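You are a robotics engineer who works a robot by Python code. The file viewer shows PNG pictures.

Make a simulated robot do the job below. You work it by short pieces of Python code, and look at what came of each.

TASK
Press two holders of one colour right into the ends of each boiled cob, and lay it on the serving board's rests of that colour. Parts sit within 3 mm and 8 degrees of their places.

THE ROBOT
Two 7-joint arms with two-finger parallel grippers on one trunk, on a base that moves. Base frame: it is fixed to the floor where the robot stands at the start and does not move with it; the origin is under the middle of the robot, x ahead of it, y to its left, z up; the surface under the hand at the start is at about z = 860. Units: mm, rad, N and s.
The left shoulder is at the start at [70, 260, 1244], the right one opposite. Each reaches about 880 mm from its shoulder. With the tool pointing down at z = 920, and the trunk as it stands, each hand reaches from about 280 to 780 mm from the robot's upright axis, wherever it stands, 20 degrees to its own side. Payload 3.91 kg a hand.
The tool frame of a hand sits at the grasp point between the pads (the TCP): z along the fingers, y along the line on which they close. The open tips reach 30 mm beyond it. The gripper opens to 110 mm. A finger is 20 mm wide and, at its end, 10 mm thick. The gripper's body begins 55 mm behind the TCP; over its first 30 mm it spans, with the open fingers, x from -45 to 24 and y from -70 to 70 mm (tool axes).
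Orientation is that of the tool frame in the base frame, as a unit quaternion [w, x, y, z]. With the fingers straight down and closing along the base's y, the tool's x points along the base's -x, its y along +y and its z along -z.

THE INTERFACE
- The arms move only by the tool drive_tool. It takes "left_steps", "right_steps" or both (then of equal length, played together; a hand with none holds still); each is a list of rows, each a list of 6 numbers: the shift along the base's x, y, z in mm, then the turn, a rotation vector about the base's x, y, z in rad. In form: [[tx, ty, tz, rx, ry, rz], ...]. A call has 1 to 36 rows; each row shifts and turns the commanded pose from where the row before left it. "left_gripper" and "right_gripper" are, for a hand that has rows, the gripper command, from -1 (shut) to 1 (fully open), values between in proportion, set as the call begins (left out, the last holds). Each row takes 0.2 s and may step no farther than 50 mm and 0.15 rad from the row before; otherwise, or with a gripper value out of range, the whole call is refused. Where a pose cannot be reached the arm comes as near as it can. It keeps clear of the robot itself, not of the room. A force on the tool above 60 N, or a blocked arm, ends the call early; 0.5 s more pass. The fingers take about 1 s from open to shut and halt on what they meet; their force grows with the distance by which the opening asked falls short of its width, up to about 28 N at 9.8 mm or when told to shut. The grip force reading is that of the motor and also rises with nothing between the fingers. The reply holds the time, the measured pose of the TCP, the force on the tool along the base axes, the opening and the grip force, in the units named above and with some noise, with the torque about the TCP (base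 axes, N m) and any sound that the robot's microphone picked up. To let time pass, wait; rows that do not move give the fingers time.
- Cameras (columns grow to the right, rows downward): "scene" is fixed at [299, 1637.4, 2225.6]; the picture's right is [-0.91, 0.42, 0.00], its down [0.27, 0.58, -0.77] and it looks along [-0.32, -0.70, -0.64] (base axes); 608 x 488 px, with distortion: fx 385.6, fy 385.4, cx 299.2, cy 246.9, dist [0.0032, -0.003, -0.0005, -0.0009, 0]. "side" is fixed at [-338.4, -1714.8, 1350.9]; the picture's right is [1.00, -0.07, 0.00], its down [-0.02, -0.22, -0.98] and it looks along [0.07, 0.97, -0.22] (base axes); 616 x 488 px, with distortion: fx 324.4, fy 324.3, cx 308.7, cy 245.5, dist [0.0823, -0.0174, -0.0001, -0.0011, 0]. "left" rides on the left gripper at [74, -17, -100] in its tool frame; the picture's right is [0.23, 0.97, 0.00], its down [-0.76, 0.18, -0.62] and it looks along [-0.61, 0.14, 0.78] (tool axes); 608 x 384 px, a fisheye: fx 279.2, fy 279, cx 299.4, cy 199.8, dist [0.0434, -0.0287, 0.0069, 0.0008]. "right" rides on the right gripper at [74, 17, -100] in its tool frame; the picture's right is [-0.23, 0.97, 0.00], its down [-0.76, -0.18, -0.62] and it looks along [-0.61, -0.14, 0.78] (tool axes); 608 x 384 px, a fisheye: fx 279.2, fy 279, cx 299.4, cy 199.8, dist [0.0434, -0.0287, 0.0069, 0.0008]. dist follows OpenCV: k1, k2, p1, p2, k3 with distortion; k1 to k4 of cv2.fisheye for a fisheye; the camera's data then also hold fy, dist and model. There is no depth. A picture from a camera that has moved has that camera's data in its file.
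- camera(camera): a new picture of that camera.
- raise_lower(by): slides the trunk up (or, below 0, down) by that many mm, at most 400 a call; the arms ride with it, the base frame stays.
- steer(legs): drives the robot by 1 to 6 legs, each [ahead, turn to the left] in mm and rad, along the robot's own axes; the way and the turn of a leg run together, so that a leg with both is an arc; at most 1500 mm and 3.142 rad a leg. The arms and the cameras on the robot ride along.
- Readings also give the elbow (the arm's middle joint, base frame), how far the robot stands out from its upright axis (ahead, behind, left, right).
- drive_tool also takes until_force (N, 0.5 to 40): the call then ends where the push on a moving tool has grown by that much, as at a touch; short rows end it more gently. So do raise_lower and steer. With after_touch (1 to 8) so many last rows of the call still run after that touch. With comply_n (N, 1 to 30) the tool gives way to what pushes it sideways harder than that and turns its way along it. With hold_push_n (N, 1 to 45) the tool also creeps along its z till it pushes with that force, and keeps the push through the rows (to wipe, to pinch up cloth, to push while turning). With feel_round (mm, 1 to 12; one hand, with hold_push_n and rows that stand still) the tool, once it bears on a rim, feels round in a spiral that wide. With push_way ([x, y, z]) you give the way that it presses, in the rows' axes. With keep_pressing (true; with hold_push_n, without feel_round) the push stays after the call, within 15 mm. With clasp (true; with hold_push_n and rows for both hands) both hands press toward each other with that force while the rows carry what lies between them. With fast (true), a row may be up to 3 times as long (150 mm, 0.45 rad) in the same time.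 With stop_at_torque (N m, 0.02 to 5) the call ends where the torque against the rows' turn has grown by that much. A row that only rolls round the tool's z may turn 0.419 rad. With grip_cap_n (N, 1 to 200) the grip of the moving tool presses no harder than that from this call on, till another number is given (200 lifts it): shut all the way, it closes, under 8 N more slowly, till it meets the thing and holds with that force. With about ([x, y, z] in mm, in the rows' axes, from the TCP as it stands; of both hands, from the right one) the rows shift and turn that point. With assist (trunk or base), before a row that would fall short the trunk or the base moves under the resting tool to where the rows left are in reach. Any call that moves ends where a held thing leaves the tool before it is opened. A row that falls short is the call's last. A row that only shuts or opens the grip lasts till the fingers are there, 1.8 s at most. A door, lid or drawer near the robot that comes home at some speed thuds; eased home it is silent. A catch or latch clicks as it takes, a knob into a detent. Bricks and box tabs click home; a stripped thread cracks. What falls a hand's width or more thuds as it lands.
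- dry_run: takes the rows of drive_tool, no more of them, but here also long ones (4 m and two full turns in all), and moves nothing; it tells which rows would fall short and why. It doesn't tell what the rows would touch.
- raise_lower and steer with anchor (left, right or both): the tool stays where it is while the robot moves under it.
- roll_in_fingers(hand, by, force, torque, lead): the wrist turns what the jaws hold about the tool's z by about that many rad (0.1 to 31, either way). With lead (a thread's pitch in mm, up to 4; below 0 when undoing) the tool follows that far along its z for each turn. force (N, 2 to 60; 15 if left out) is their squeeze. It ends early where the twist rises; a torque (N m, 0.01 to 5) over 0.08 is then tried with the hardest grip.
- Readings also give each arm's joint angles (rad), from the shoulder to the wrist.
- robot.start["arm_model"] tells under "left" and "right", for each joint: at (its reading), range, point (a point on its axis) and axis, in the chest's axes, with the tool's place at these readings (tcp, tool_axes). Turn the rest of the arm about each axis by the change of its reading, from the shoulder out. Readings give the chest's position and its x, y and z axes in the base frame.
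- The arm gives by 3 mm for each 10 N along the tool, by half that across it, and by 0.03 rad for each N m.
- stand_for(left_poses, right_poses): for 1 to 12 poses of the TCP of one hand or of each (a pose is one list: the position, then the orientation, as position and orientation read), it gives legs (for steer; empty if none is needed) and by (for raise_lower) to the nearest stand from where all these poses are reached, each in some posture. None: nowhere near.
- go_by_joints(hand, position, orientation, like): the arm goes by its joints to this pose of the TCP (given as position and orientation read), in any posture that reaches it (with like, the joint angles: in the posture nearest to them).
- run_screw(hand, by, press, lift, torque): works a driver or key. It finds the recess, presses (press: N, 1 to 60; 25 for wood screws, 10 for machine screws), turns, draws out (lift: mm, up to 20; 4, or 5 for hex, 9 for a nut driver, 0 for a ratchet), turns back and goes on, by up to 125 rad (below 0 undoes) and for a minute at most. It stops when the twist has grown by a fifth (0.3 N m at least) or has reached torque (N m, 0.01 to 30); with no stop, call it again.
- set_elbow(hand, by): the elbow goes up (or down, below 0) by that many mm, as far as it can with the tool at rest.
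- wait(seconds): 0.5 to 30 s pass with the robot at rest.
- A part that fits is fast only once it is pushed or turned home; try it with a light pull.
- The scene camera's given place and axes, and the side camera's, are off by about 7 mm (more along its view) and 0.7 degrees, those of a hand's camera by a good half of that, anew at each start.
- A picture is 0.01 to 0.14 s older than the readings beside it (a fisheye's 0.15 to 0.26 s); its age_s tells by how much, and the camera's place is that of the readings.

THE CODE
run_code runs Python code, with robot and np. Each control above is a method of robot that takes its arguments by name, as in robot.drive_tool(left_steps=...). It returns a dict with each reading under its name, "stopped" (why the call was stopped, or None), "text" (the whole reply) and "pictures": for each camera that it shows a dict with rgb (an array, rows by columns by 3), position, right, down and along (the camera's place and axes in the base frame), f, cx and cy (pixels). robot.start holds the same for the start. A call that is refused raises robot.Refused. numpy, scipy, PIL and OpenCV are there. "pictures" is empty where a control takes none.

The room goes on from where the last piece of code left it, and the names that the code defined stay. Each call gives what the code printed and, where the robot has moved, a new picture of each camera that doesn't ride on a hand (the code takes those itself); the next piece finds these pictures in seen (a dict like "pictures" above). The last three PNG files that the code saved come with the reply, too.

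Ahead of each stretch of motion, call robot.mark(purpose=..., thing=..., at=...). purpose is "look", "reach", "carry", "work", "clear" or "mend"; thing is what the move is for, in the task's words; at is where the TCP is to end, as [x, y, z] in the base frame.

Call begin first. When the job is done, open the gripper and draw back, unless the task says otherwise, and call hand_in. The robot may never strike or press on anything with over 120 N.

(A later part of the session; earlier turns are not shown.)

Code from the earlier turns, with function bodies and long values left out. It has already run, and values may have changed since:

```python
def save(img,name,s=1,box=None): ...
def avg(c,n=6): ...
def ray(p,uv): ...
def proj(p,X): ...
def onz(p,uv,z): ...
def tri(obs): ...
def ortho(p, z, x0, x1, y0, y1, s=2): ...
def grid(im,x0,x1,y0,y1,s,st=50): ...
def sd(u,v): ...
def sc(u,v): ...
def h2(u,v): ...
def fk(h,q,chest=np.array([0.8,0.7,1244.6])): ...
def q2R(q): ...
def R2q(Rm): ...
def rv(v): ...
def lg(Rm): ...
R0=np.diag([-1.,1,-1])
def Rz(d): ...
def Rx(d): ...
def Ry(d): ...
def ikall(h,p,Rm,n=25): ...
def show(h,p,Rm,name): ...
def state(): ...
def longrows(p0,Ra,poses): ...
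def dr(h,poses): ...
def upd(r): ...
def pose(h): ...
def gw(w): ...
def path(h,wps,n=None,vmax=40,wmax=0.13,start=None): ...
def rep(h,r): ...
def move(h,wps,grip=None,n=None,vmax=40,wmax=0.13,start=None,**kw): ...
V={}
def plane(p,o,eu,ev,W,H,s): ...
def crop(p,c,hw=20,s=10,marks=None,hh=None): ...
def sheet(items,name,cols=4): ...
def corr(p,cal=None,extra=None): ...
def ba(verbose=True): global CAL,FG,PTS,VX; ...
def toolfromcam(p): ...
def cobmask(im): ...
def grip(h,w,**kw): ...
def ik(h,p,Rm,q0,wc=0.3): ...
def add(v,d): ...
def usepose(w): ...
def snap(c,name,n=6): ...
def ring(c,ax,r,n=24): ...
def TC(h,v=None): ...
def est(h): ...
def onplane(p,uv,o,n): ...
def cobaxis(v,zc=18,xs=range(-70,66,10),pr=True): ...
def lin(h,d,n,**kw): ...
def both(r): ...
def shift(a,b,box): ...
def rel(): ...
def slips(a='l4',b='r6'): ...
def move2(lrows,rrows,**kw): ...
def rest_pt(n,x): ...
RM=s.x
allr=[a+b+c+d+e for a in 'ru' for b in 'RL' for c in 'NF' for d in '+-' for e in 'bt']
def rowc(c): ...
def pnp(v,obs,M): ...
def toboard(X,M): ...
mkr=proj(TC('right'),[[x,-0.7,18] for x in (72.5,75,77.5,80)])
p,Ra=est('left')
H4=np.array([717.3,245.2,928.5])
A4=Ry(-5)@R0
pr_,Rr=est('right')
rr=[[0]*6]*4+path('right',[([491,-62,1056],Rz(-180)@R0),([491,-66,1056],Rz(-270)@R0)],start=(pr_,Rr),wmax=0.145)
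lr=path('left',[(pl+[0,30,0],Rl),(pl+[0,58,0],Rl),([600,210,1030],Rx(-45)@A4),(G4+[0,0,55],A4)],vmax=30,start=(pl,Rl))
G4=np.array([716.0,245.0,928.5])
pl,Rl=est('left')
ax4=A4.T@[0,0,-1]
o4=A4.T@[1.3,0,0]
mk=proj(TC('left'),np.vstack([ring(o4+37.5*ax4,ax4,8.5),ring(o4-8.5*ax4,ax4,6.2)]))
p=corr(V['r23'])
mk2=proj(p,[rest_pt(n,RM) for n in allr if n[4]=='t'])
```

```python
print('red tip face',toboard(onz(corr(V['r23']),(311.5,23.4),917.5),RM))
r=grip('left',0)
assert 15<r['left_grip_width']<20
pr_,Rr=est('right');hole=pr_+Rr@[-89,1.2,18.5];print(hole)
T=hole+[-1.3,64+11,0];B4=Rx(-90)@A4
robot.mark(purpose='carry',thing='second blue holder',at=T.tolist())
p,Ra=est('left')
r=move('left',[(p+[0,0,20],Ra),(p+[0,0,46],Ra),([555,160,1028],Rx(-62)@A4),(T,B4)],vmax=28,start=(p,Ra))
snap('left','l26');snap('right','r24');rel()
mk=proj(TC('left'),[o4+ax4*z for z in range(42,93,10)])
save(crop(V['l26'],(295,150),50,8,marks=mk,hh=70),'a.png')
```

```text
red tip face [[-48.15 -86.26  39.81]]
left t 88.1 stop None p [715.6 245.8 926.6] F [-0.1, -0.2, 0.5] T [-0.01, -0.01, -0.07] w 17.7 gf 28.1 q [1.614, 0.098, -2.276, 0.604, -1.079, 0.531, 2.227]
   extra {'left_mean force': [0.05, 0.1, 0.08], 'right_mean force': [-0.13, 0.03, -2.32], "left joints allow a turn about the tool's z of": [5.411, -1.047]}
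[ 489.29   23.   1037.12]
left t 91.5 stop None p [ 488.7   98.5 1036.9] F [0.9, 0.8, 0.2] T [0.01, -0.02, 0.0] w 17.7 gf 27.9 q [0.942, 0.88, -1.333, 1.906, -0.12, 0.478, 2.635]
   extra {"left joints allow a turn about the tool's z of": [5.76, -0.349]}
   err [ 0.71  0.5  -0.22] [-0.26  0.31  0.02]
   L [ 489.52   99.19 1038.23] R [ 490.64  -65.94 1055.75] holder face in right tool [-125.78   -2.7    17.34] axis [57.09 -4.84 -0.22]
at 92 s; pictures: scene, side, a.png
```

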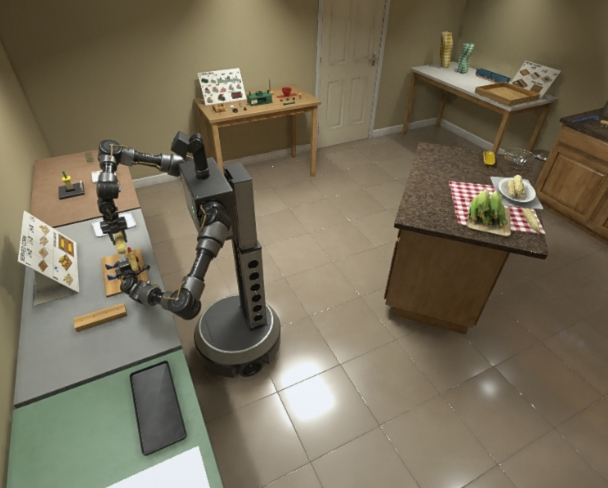

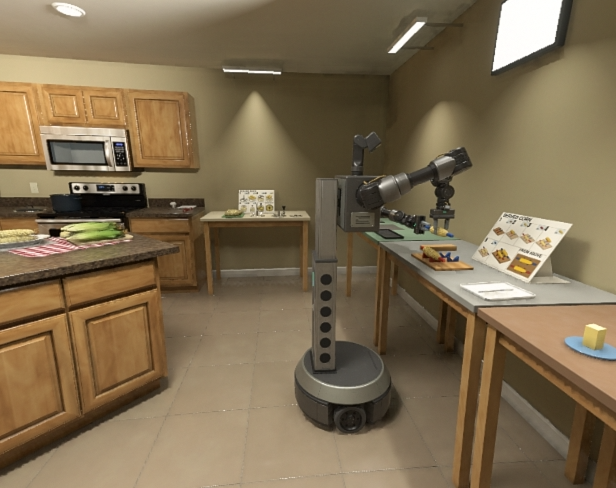

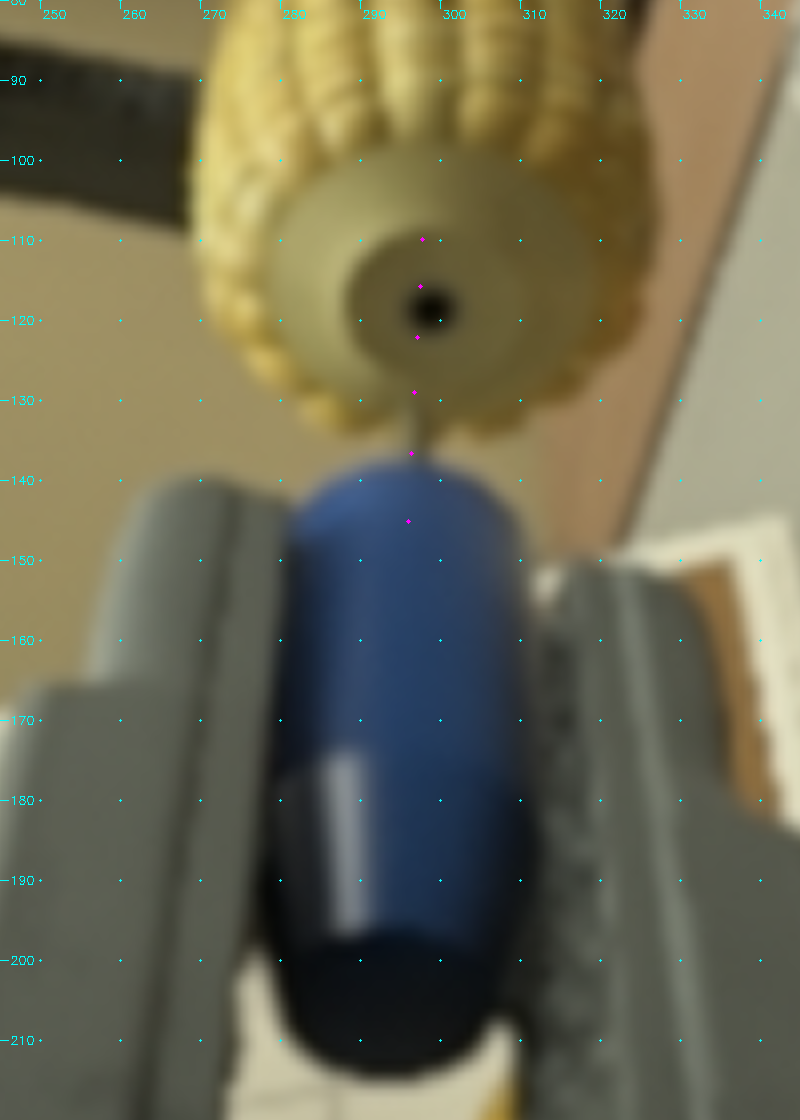

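```python
pl,Rl=est('left');d=np.array([-0.5,-10.5,-0.8])
robot.mark(purpose='carry',thing='second blue holder',at=(pl+d).tolist())
r=lin('left',d,2)
snap('left','l27');rel()
save(crop(V['l27'],(295,125),40,10,marks=mk,hh=35),'a.png')
save(crop(V['l20'],(450,135),75,7,hh=70,marks=proj(corr(V['l20']),[rest_pt(n,RM) for n in allr if '+' in n])),'b.png')
```

```text
t 92.3 stop: None {}
   left [488.6, 87.9, 1036.4] F [-0.9, 0.0, -0.8] T [-0.03, 0.02, 0.0] w 17.7
   right [491.6, -66.7, 1055.4] F [-0.1, -0.3, -1.1] T [-0.01, -0.04, 0.02] w 42.2
   L [ 487.95   88.14 1037.08] R [ 490.73  -65.99 1055.64] holder face in right tool [-114.78   -0.98   18.26] axis [57.1  -4.79 -0.38]
at 92 s; pictures: scene, side, a.png, b.png
```

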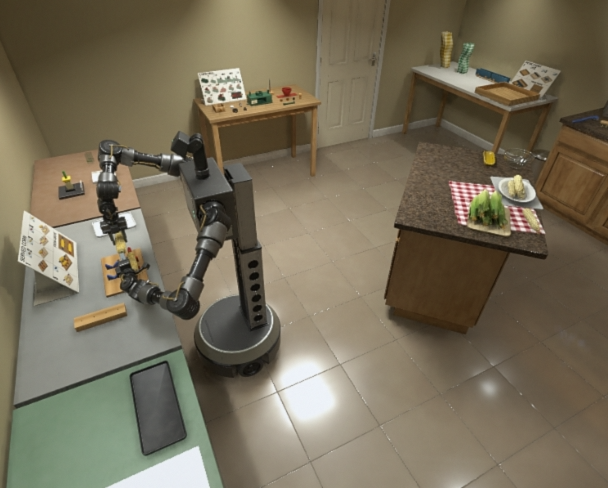

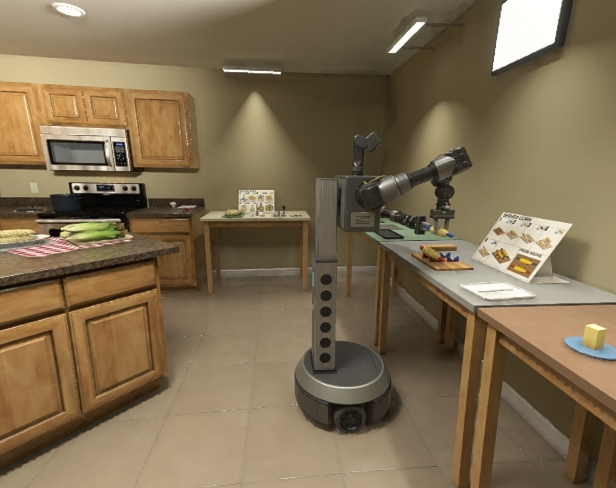

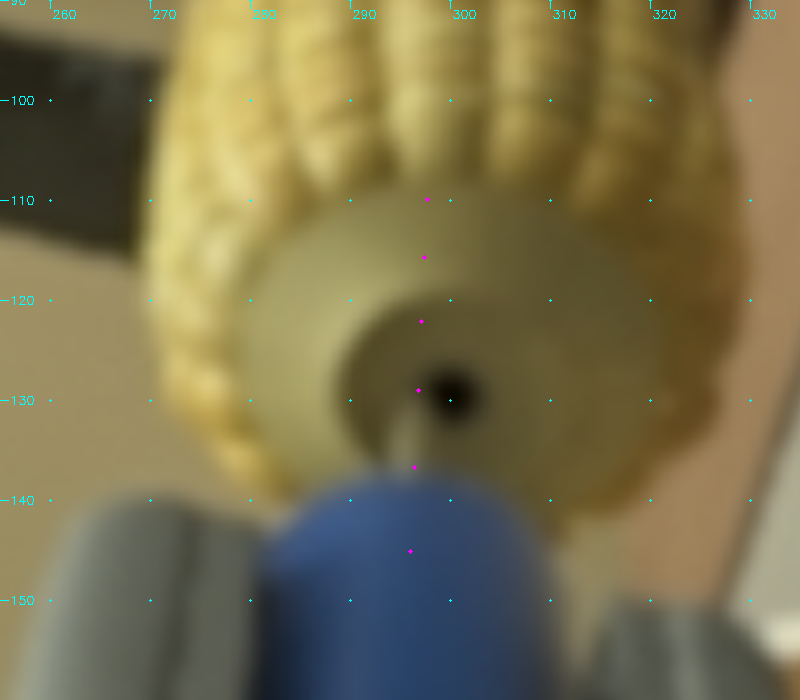

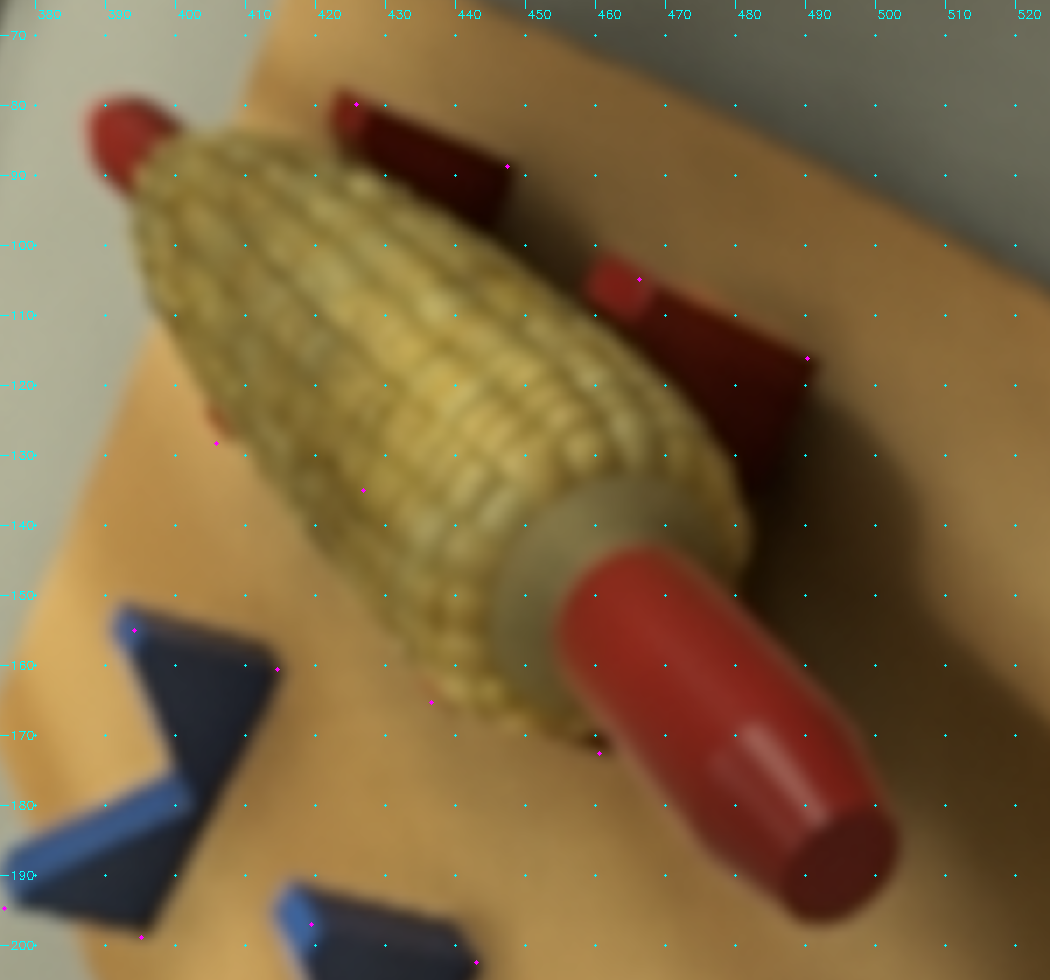

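```python
pl,Rl=est('left');f0=rel()
robot.mark(purpose='work',thing='second blue holder',at=(pl+[0.7,-27,-1.8]).tolist())
rows=[[0.7,-0.4,-1.8,0,0,0],[0,-1.6,0,0,0,0]]+[[0,-3,0,0,0,0]]*4
r=upd(robot.drive_tool(left_steps=rows,until_force=7));both(r);f=rel()
if r['stopped'] is None and abs(f[0]-f0[0])>8:
    r=lin('left',[-0.3,-30.5,0.4],11,until_force=26,still=2);rel()
slips('l26','r24')
save(crop(V['lt'],(295,150),50,8,marks=mk,hh=70),'a.png')
save(crop(V['l14'],(295,150),50,8,hh=70),'b.png')
```

```text
L [ 487.95   88.14 1037.08] R [ 490.73  -65.99 1055.64] holder face in right tool [-114.78   -0.98   18.26] axis [57.1  -4.79 -0.38]
t 94.0 stop: None {}
   left [490.4, 76.3, 1033.9] F [1.5, 3.9, -0.8] T [0.02, 0.01, 0.07] w 17.7
   right [490.6, -66.9, 1055.2] F [-1.7, -4.2, -2.2] T [-0.11, 0.05, 0.1] w 42.5
   L [ 489.65   75.72 1035.11] R [ 491.21  -66.98 1055.84] holder face in right tool [-103.43   -2.49   20.16] axis [57.09 -4.89 -0.05]
t 96.8 stop: None {'left_mean force': [0.01, 23.1, -0.85], 'right_mean force': [-0.25, -22.85, -1.17], 'heard': 'snap'}
   left [491.3, 54.0, 1034.2] F [-0.8, 24.9, -0.6] T [-0.03, 0.06, 0.0] w 17.7
   right [493.3, -74.3, 1054.9] F [-0.2, -22.7, -0.4] T [-0.34, -0.02, -0.01] w 42.3
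   L [ 491.25   53.75 1034.82] R [ 492.89  -74.35 1055.17] holder face in right tool [-89.21  -1.6   18.12] axis [57.01 -5.69  0.94]
   holder shift 0.1 -0.1 1.0 | cob shift -0.1 -1.2 0.91 -0.2 -0.2 0.94
at 97 s; pictures: scene, side, a.png, b.png
```

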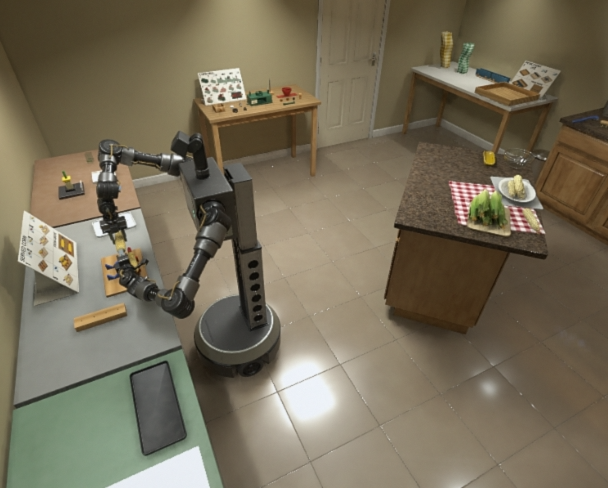

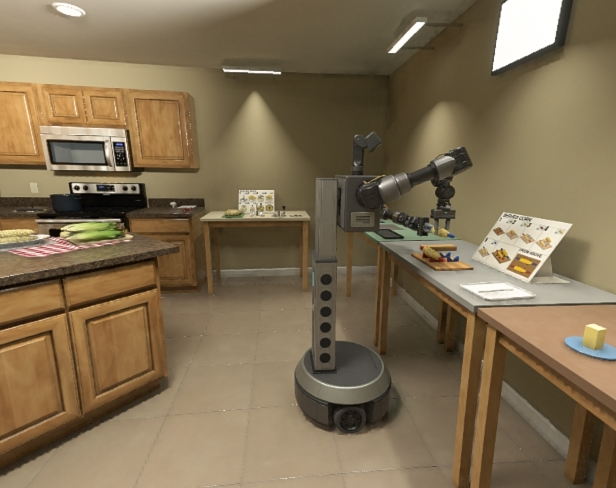

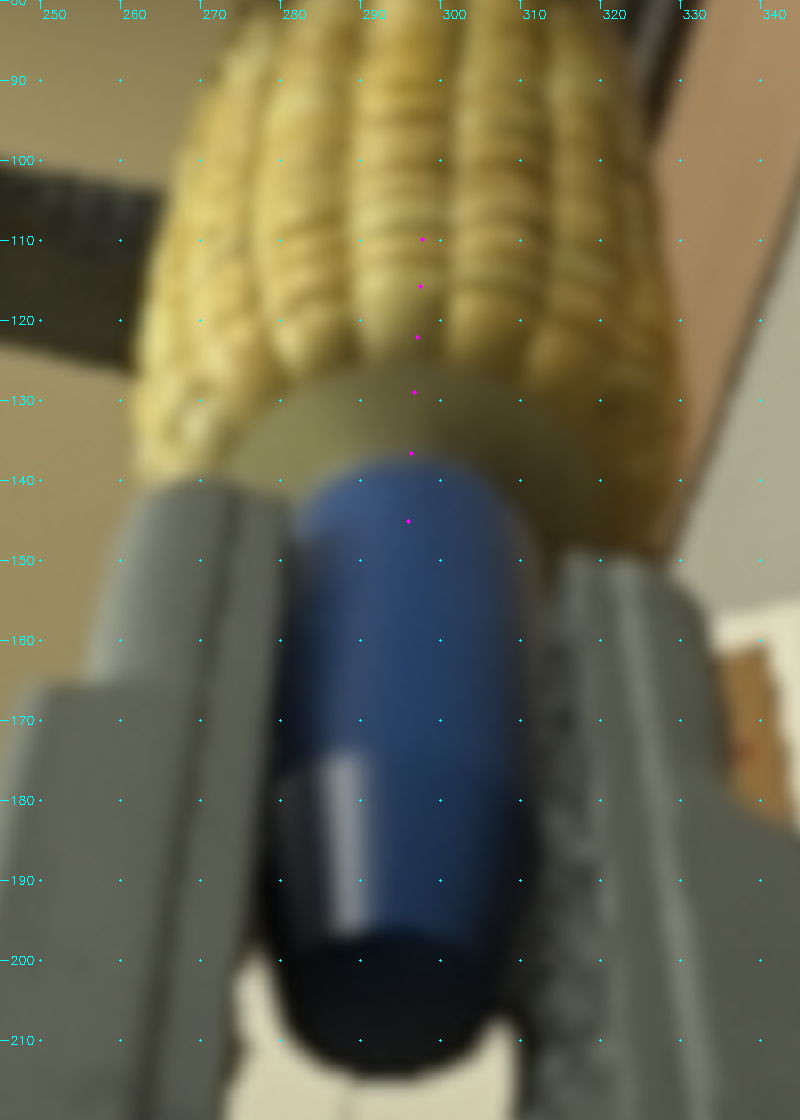

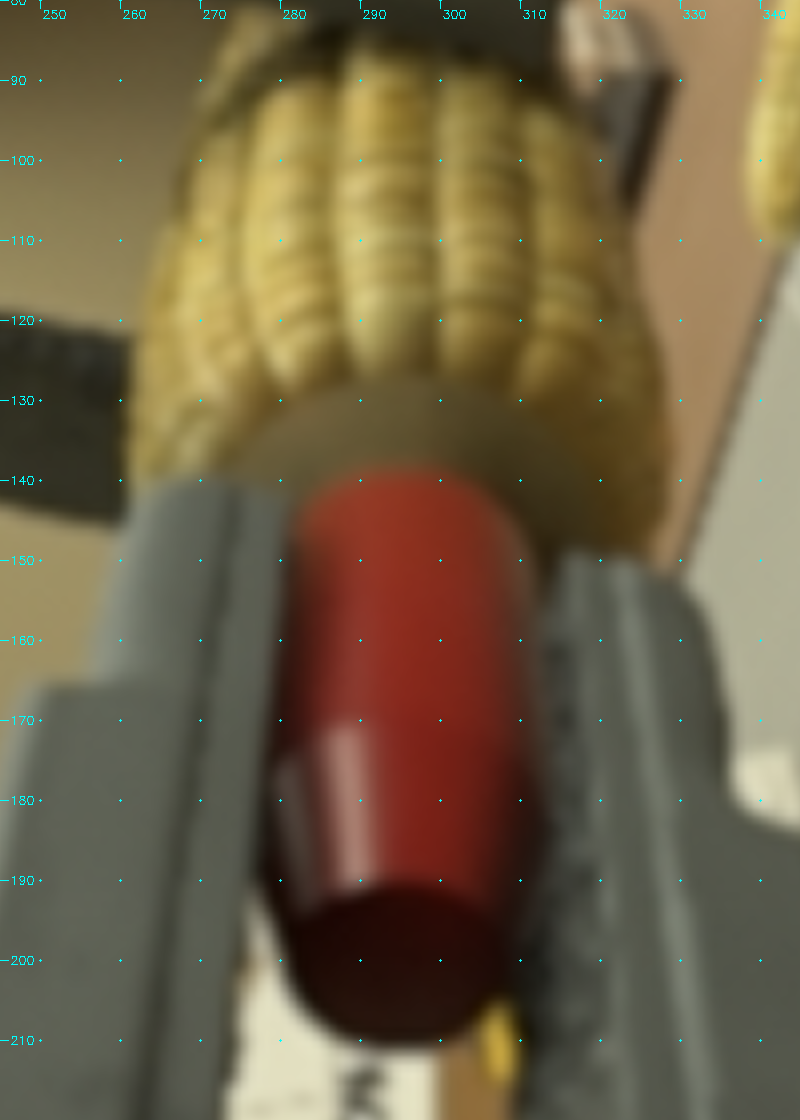

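```python
V['l28']=V['lt']
r=lin('left',[0,20.5,0],6,still=2);rel();slips('l26','r24')
print(shift('l28','lt',(235,95,320,130)))
V['r25']=V['rt'];V['l29']=V['lt']
o20={'rRN+b':(448.5,88.5),'rLN+b':(492,116.3),'rLN+t':(467.5,104.3),'rRN+t':(427,79.5),'uRN+b':(415.5,160),'uRF+b':(396.5,198.3),'uLN+b':(443.7,202)}
p=pnp('l20',o20,RM)
for uv in [(494.7,188.5),(464.5,153.5),(391.5,83)]: print(toboard(onplane(p,uv,rowc('r'),Rz(RM[3])@[1,0,0]),RM))
save(crop(V['r25'],(290,35),70,8,hh=40,marks=np.vstack([mkr,proj(corr(V['r25']),[rest_pt(n,RM) for n in allr if n[4]=='t'])])),'b.png')
```

```text
t 98.5 stop: None {'left_mean force': [1.18, -2.47, 0.86], 'right_mean force': [-1.65, 2.31, -2.67]}
   left [489.5, 63.2, 1035.9] F [0.8, -2.7, 0.1] T [0.0, 0.0, 0.13] w 17.7
   right [489.2, -65.3, 1055.8] F [-1.6, 2.9, -2.8] T [-0.11, 0.03, -0.01] w 42.5
   L [ 489.5    63.14 1035.89] R [ 490.13  -64.95 1055.87] holder face in right tool [-88.79  -3.25  19.53] axis [57.07 -5.07 -0.27]
   holder shift 0.1 -0.1 1.0 | cob shift 0.1 -1.2 0.95 -0.1 -0.1 0.94
(np.float64(0.1), np.float64(0.4), 0.97)
pnp [-0.53  0.02  0.11 -2.38 -1.77 -1.84] rms 0.23381255903546772
[[-47.68 131.25  43.25]]
[[-47.68  85.72  40.18]]
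[[ -47.68 -134.41   28.03]]
at 99 s; pictures: scene, side, b.png
```

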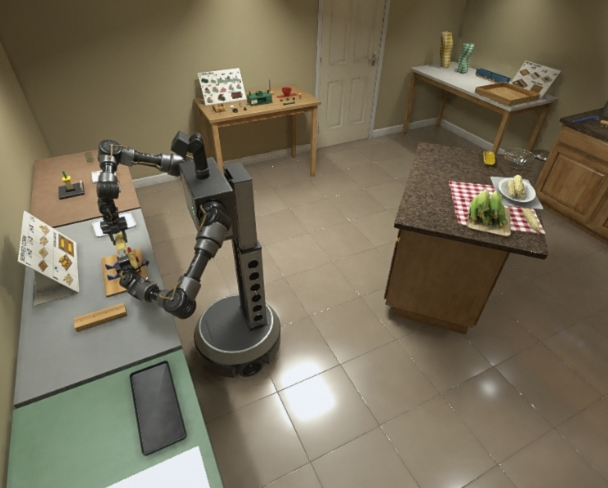

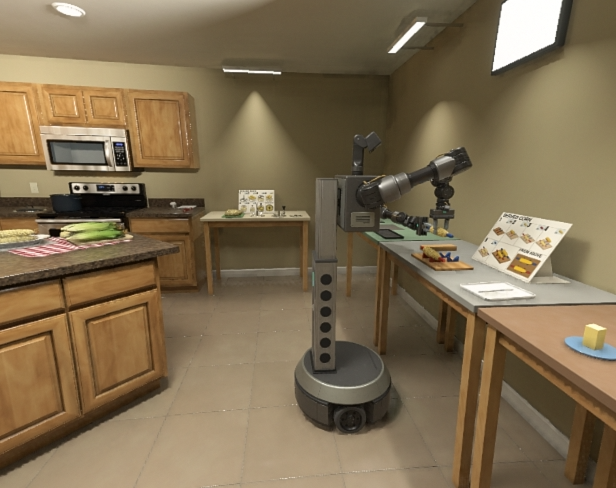

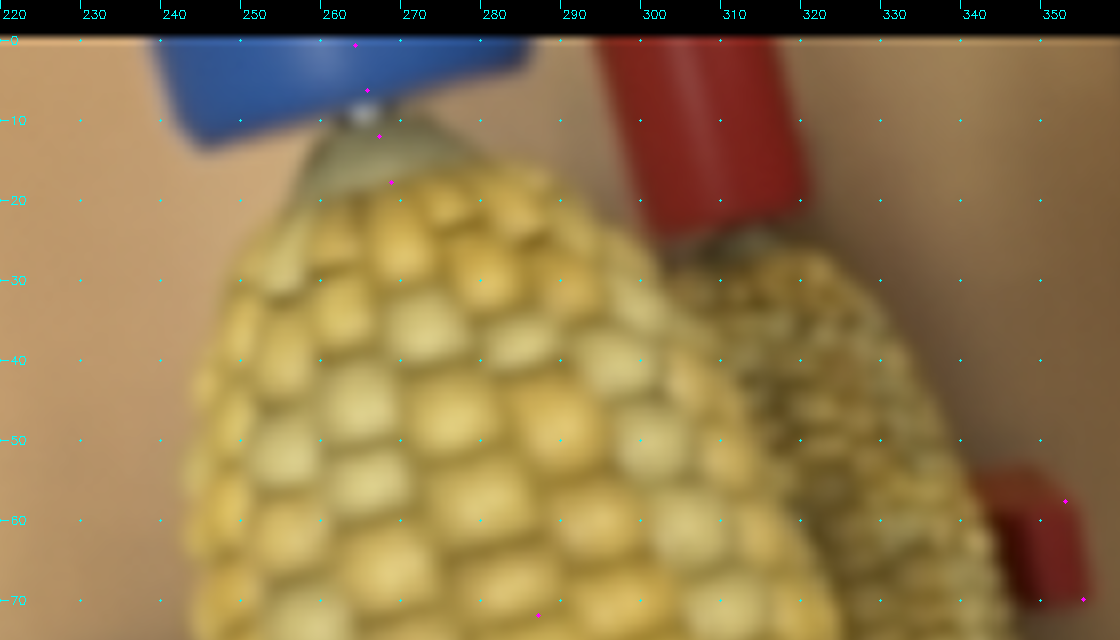

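```python
robot.mark(purpose='clear',thing='second blue holder',at=[485,200,1060])
r=grip('left',34)
pl,Rl=est('left');pr_,Rr=est('right')
RP2=Rx(3.2)@Rz(-268.9)@R0;C2=np.array([-6.9,-0.4,18.1])
tgt=rowc('u')+[0,0,35+10]-RP2@C2;print(tgt)
lr=path('left',[(pl+[0,30,0],Rl),(pl+[0,58,0],Rl),([485,200,1060],Rl)],vmax=25,start=(pl,Rl))
rr=[[0]*6]*4+path('right',[([553,-48,1000],RP2),(tgt,RP2)],start=(pr_,Rr),n=10)
robot.mark(purpose='carry',thing='cob with blue holders',at=(tgt-[0,0,10]).tolist())
r=move2(lr,rr)
snap('right','r26');pr_,Rr=est('right');print(pr_,pr_+Rr@C2,rowc('u'),np.degrees(lg(Rr@RP2.T)),shift('r25','r26',(250,30,315,90)))
mk2=proj(corr(V['r26']),[rest_pt(n,RM) for n in allr if n[4]=='t'])
save(crop(V['r26'],(370,130),160,4,hh=130,marks=mk2),'a.png')
print({n:m.round(1).tolist() for n,m in zip([n for n in allr if n[4]=='t'],mk2)})
```

```text
left t 99.1 stop None p [ 489.3   64.3 1034.3] F [0.7, -0.6, 0.6] T [0.0, 0.0, -0.03] w 33.5 gf 0.1 q [0.946, 0.801, -1.346, 1.897, -0.122, 0.414, 2.625]
   extra {'left_mean force': [0.32, -0.95, 0.32], 'right_mean force': [-0.83, 1.13, -2.88], "left joints allow a turn about the tool's z of": [5.76, -0.349]}
[565.68 -45.01 940.37]
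t 102.4 stop: None {}
   left [484.9, 199.2, 1060.6] F [0.7, 0.1, 0.0] T [-0.03, 0.02, 0.01] w 33.5
   right [564.7, -46.0, 940.3] F [-0.1, 0.0, -2.6] T [-0.04, -0.04, 0.0] w 42.3
[564.96 -45.66 940.06] [565.27 -37.83 922.34] [565.95 -37.11 877.69] [-0.23 -0.18  0.03] (np.float64(0.1), np.float64(0.2), 0.96)
{'rRN+t': [513.4, 73.2], 'rRN-t': [515.0, 53.6], 'rRF+t': [420.0, 80.4], 'rRF-t': [419.0, 58.5], 'rLN+t': [492.5, 187.9], 'rLN-t': [495.8, 175.2], 'rLF+t': [417.3, 202.5], 'rLF-t': [418.3, 189.5], 'uRN+t': [351.7, 90.4], 'uRN-t': [348.2, 68.3], 'uRF+t': [236.7, 115.7], 'uRF-t': [229.2, 95.6], 'uLN+t': [366.3, 211.7], 'uLN-t': [365.2, 199.0], 'uLF+t': [280.2, 226.1], 'uLF-t': [275.4, 214.5]}
at 102 s; pictures: scene, side, a.png
```

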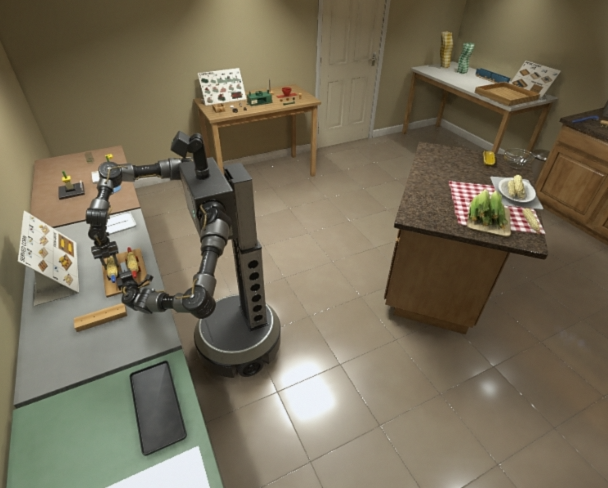

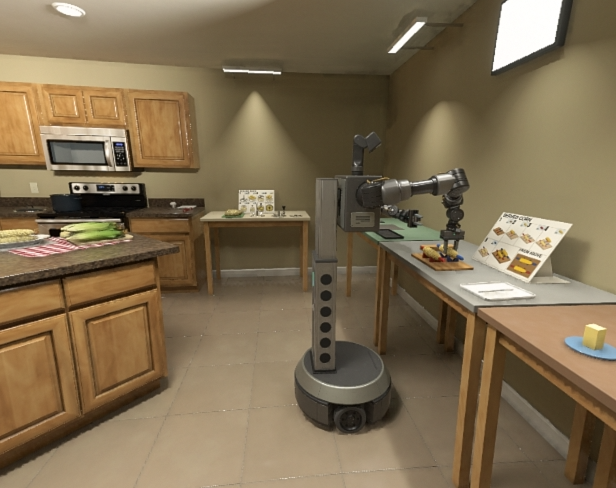

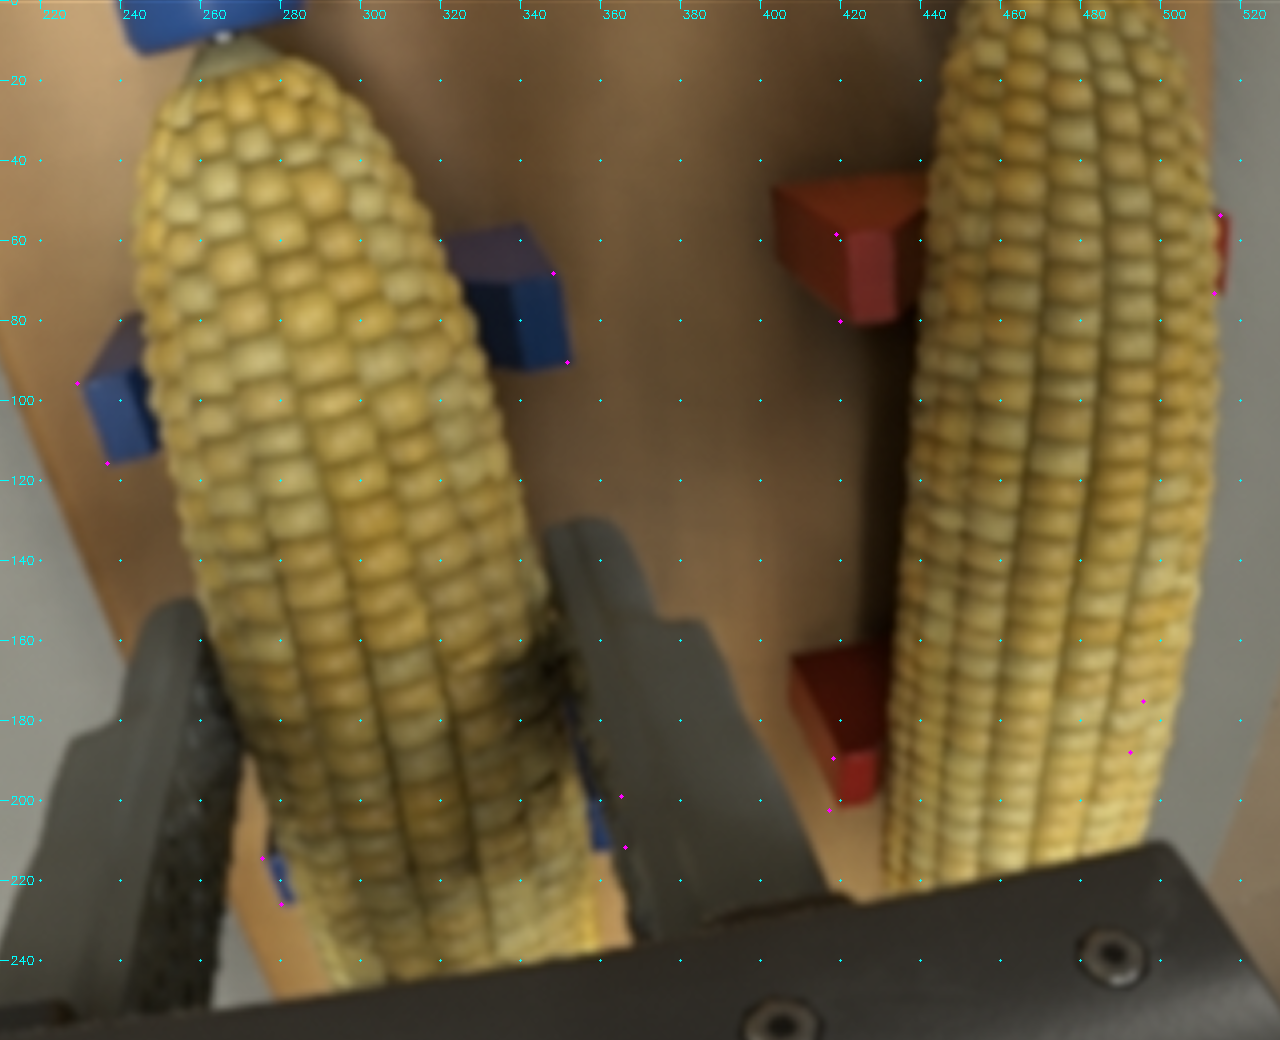

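```python
robot.mark(purpose='carry',thing='cob with blue holders',at=[565.2,-45,930.5])
rows=[[0.1,0.45,-3,0,0,0]]*2+[[0,0,-1.2,0,0,0]]*7
r=upd(robot.drive_tool(right_steps=rows,until_force=3));both(r)
snap('right','r27');pr_,Rr=est('right');print(pr_,pr_+Rr@C2,shift('r26','r27',(250,30,315,90)))
mk2=proj(corr(V['r27']),[rest_pt(n,RM) for n in allr if n[4]=='t'])
save(crop(V['r27'],(335,70),115,6,hh=70,marks=mk2),'a.png')
print({n:m.round(1).tolist() for n,m in zip([n for n in allr if n[4]=='t'],mk2)})
print('tip face',toboard(onz(corr(V['r27']),(265,8.2),916.5),RM))
```

```text
t 104.6 stop: stopped in row 8 (right hand): the force on the tool changed by as much as was asked; the commanded pose now lies on the row's line, as far along as the tool got {'stopped in row 8 (right hand)': "the force on the tool changed by as much as was asked; the commanded pose now lies on the row's line, as far along as the tool got"}
   left [484.7, 199.0, 1060.3] F [-0.3, -0.8, 0.3] T [-0.01, -0.01, 0.0] w 33.5
   right [566.5, -42.9, 931.1] F [-0.8, -0.4, -1.4] T [-0.02, -0.01, 0.0] w 42.3
[565.75 -43.4  931.03] [566.05 -35.58 913.3 ] (np.float64(-0.1), np.float64(0.1), 0.99)
{'rRN+t': [524.4, 74.8], 'rRN-t': [526.4, 54.4], 'rRF+t': [428.3, 81.6], 'rRF-t': [427.6, 58.3], 'rLN+t': [500.1, 193.5], 'rLN-t': [503.8, 180.5], 'rLF+t': [422.9, 209.1], 'rLF-t': [424.2, 195.8], 'uRN+t': [356.0, 92.0], 'uRN-t': [352.4, 68.3], 'uRF+t': [233.3, 118.8], 'uRF-t': [225.2, 97.6], 'uLN+t': [369.9, 218.8], 'uLN-t': [368.8, 205.8], 'uLF+t': [279.8, 233.6], 'uLF-t': [274.9, 221.8]}
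tip face [[ 47.2  -82.19  38.81]]
at 105 s; pictures: scene, side, a.png
```

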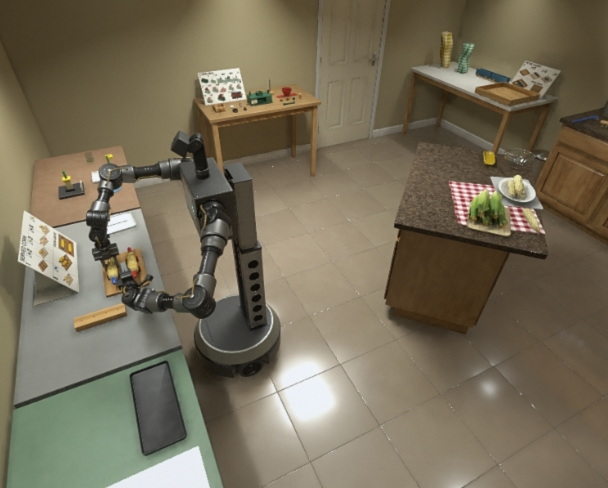

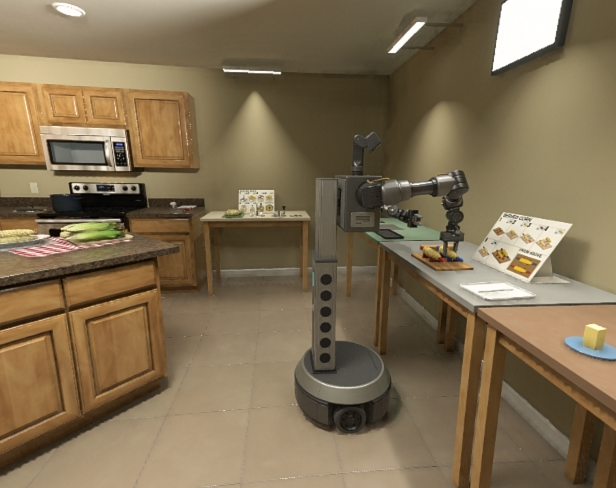

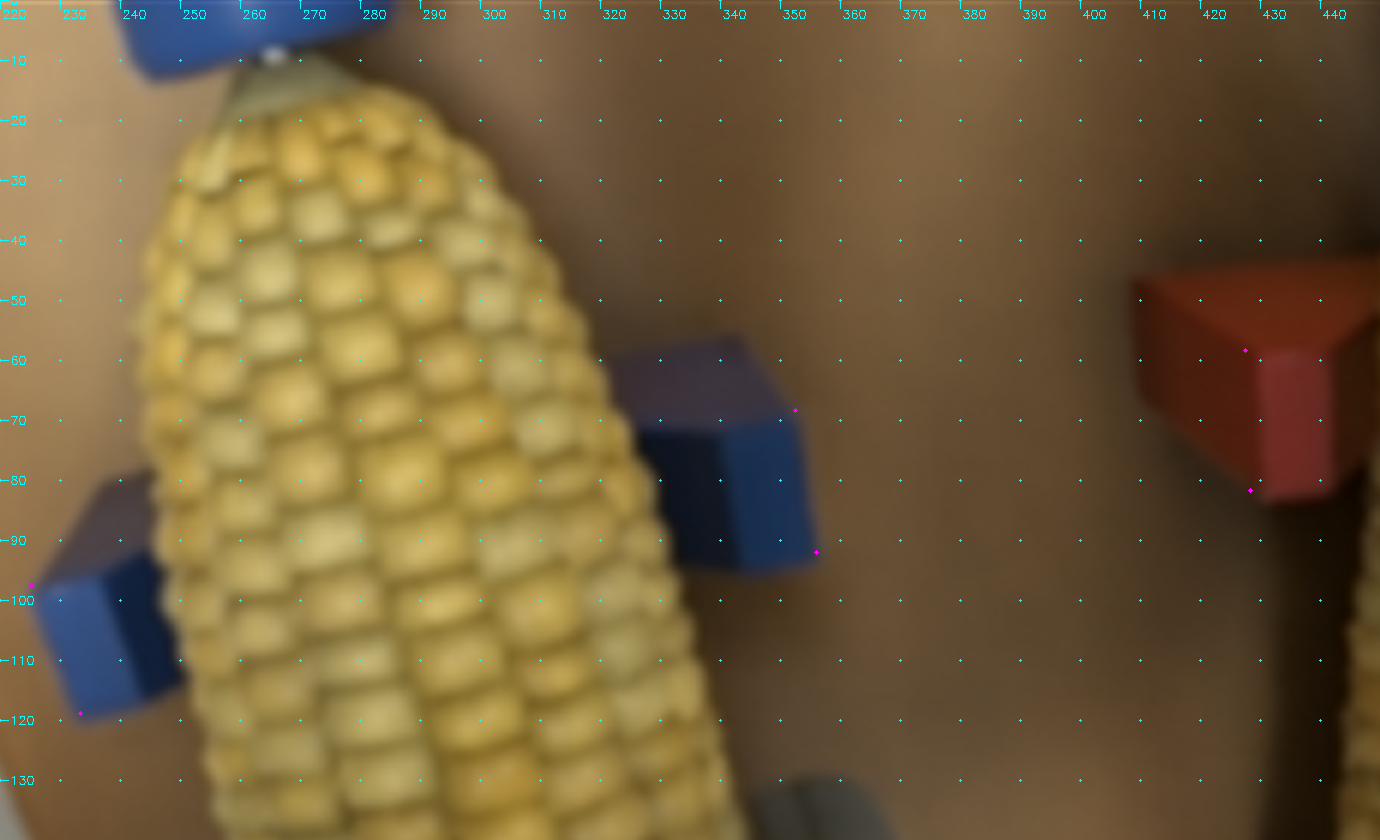

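```python
robot.mark(purpose='clear',thing='cob with blue holders',at=[560,-55,1000])
r=grip('right',62)
snap('right','r28');print(shift('r27','r28',(250,30,315,90)),shift('r27','r28',(298,200,345,235)),shift('r27','r28',(402,40,445,90)),shift('r27','r28',(236,0,290,20)))
mk2=proj(corr(V['r28']),[rest_pt(n,RM) for n in allr if n[4]=='t'])
save(crop(V['r28'],(335,70),115,6,hh=70,marks=mk2),'a.png')
print(est('right')[0])
```

```text
right t 105.1 stop None p [566.5 -44.6 929.2] F [0.1, -0.2, 0.1] T [0.0, -0.03, 0.0] w 62.4 gf 0.1 q [1.738, 0.026, -2.098, 1.374, -1.033, 0.271, 1.363]
   extra {'left_mean force': [0.13, 0.19, -0.06], 'right_mean force': [-0.19, -0.27, -0.37], "right joints allow a turn about the tool's z of": [1.745, -4.538]}
(np.float64(0.1), np.float64(2.4), 0.94) (np.float64(-0.6), np.float64(1.6), 0.69) (np.float64(-0.4), np.float64(1.4), 0.99) (np.float64(0.4), np.float64(1.6), 0.98)
[566.09 -44.44 930.06]
at 105 s; pictures: scene, side, a.png
```

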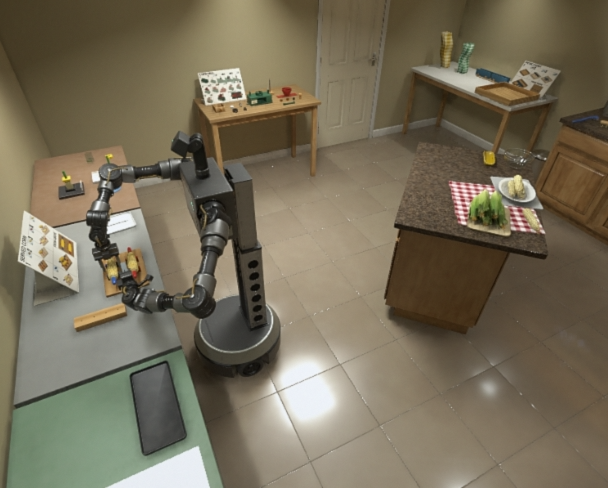

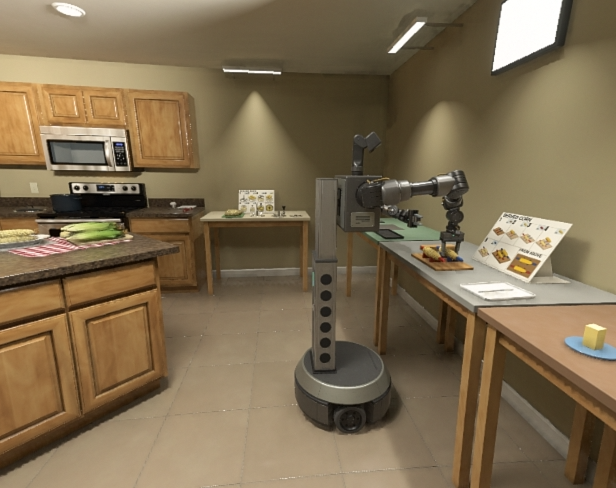

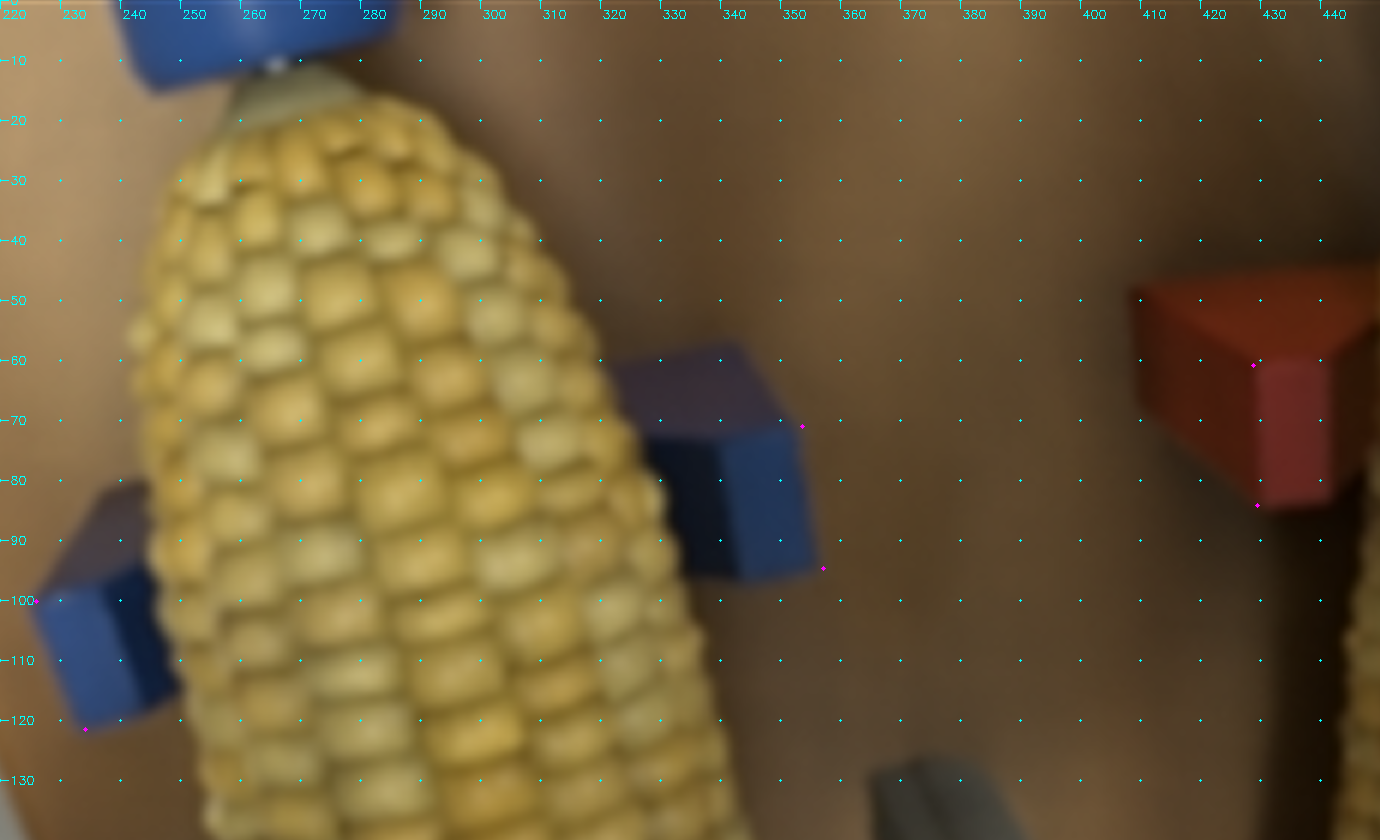

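```python
pr_,Rr=est('right')
RU=Rz(-268.5)@R0
robot.mark(purpose='clear',thing='cob with blue holders',at=[520,-56,1020])
r=move('right',[(pr_+[0,-2,50],Rr),([520,-56,1020],RU)],vmax=25,start=(pr_,Rr))
snap('right','r29');snap('left','l30')
mk2=proj(corr(V['r29']),[rest_pt(n,RM) for n in allr if n[4]=='t'])
print({n:m.round(1).tolist() for n,m in zip([n for n in allr if n[4]=='t'],mk2)})
save(crop(V['r29'],(290,55),115,6,hh=55,marks=mk2),'a.png')
save(crop(V['r29'],(320,190),115,6,hh=55,marks=mk2),'b.png')
save(V['l30']['rgb'],'c.png',2)
```

```text
right t 106.8 stop None p [ 520.4  -54.5 1019.3] F [-0.1, 0.5, -0.3] T [-0.01, 0.03, 0.0] w 62.4 gf 0.0 q [1.92, 0.093, -1.991, 1.642, -1.157, 0.319, 1.517]
   extra {"right joints allow a turn about the tool's z of": [1.571, -4.712]}
   err [ 0.4  1.5 -0.7] [0.32 0.   0.04]
{'rRN+t': [400.0, 62.9], 'rRN-t': [398.7, 48.6], 'rRF+t': [325.1, 74.4], 'rRF-t': [322.2, 60.1], 'rLN+t': [404.6, 154.4], 'rLN-t': [404.4, 143.4], 'rLF+t': [341.3, 165.2], 'rLF-t': [339.5, 154.4], 'uRN+t': [279.8, 83.9], 'uRN-t': [276.0, 70.0], 'uRF+t': [209.7, 102.5], 'uRF-t': [204.9, 89.7], 'uLN+t': [303.0, 172.2], 'uLN-t': [300.2, 161.6], 'uLF+t': [242.2, 183.9], 'uLF-t': [238.1, 174.1]}
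at 107 s; pictures: scene, side, a.png, b.png, c.png
```

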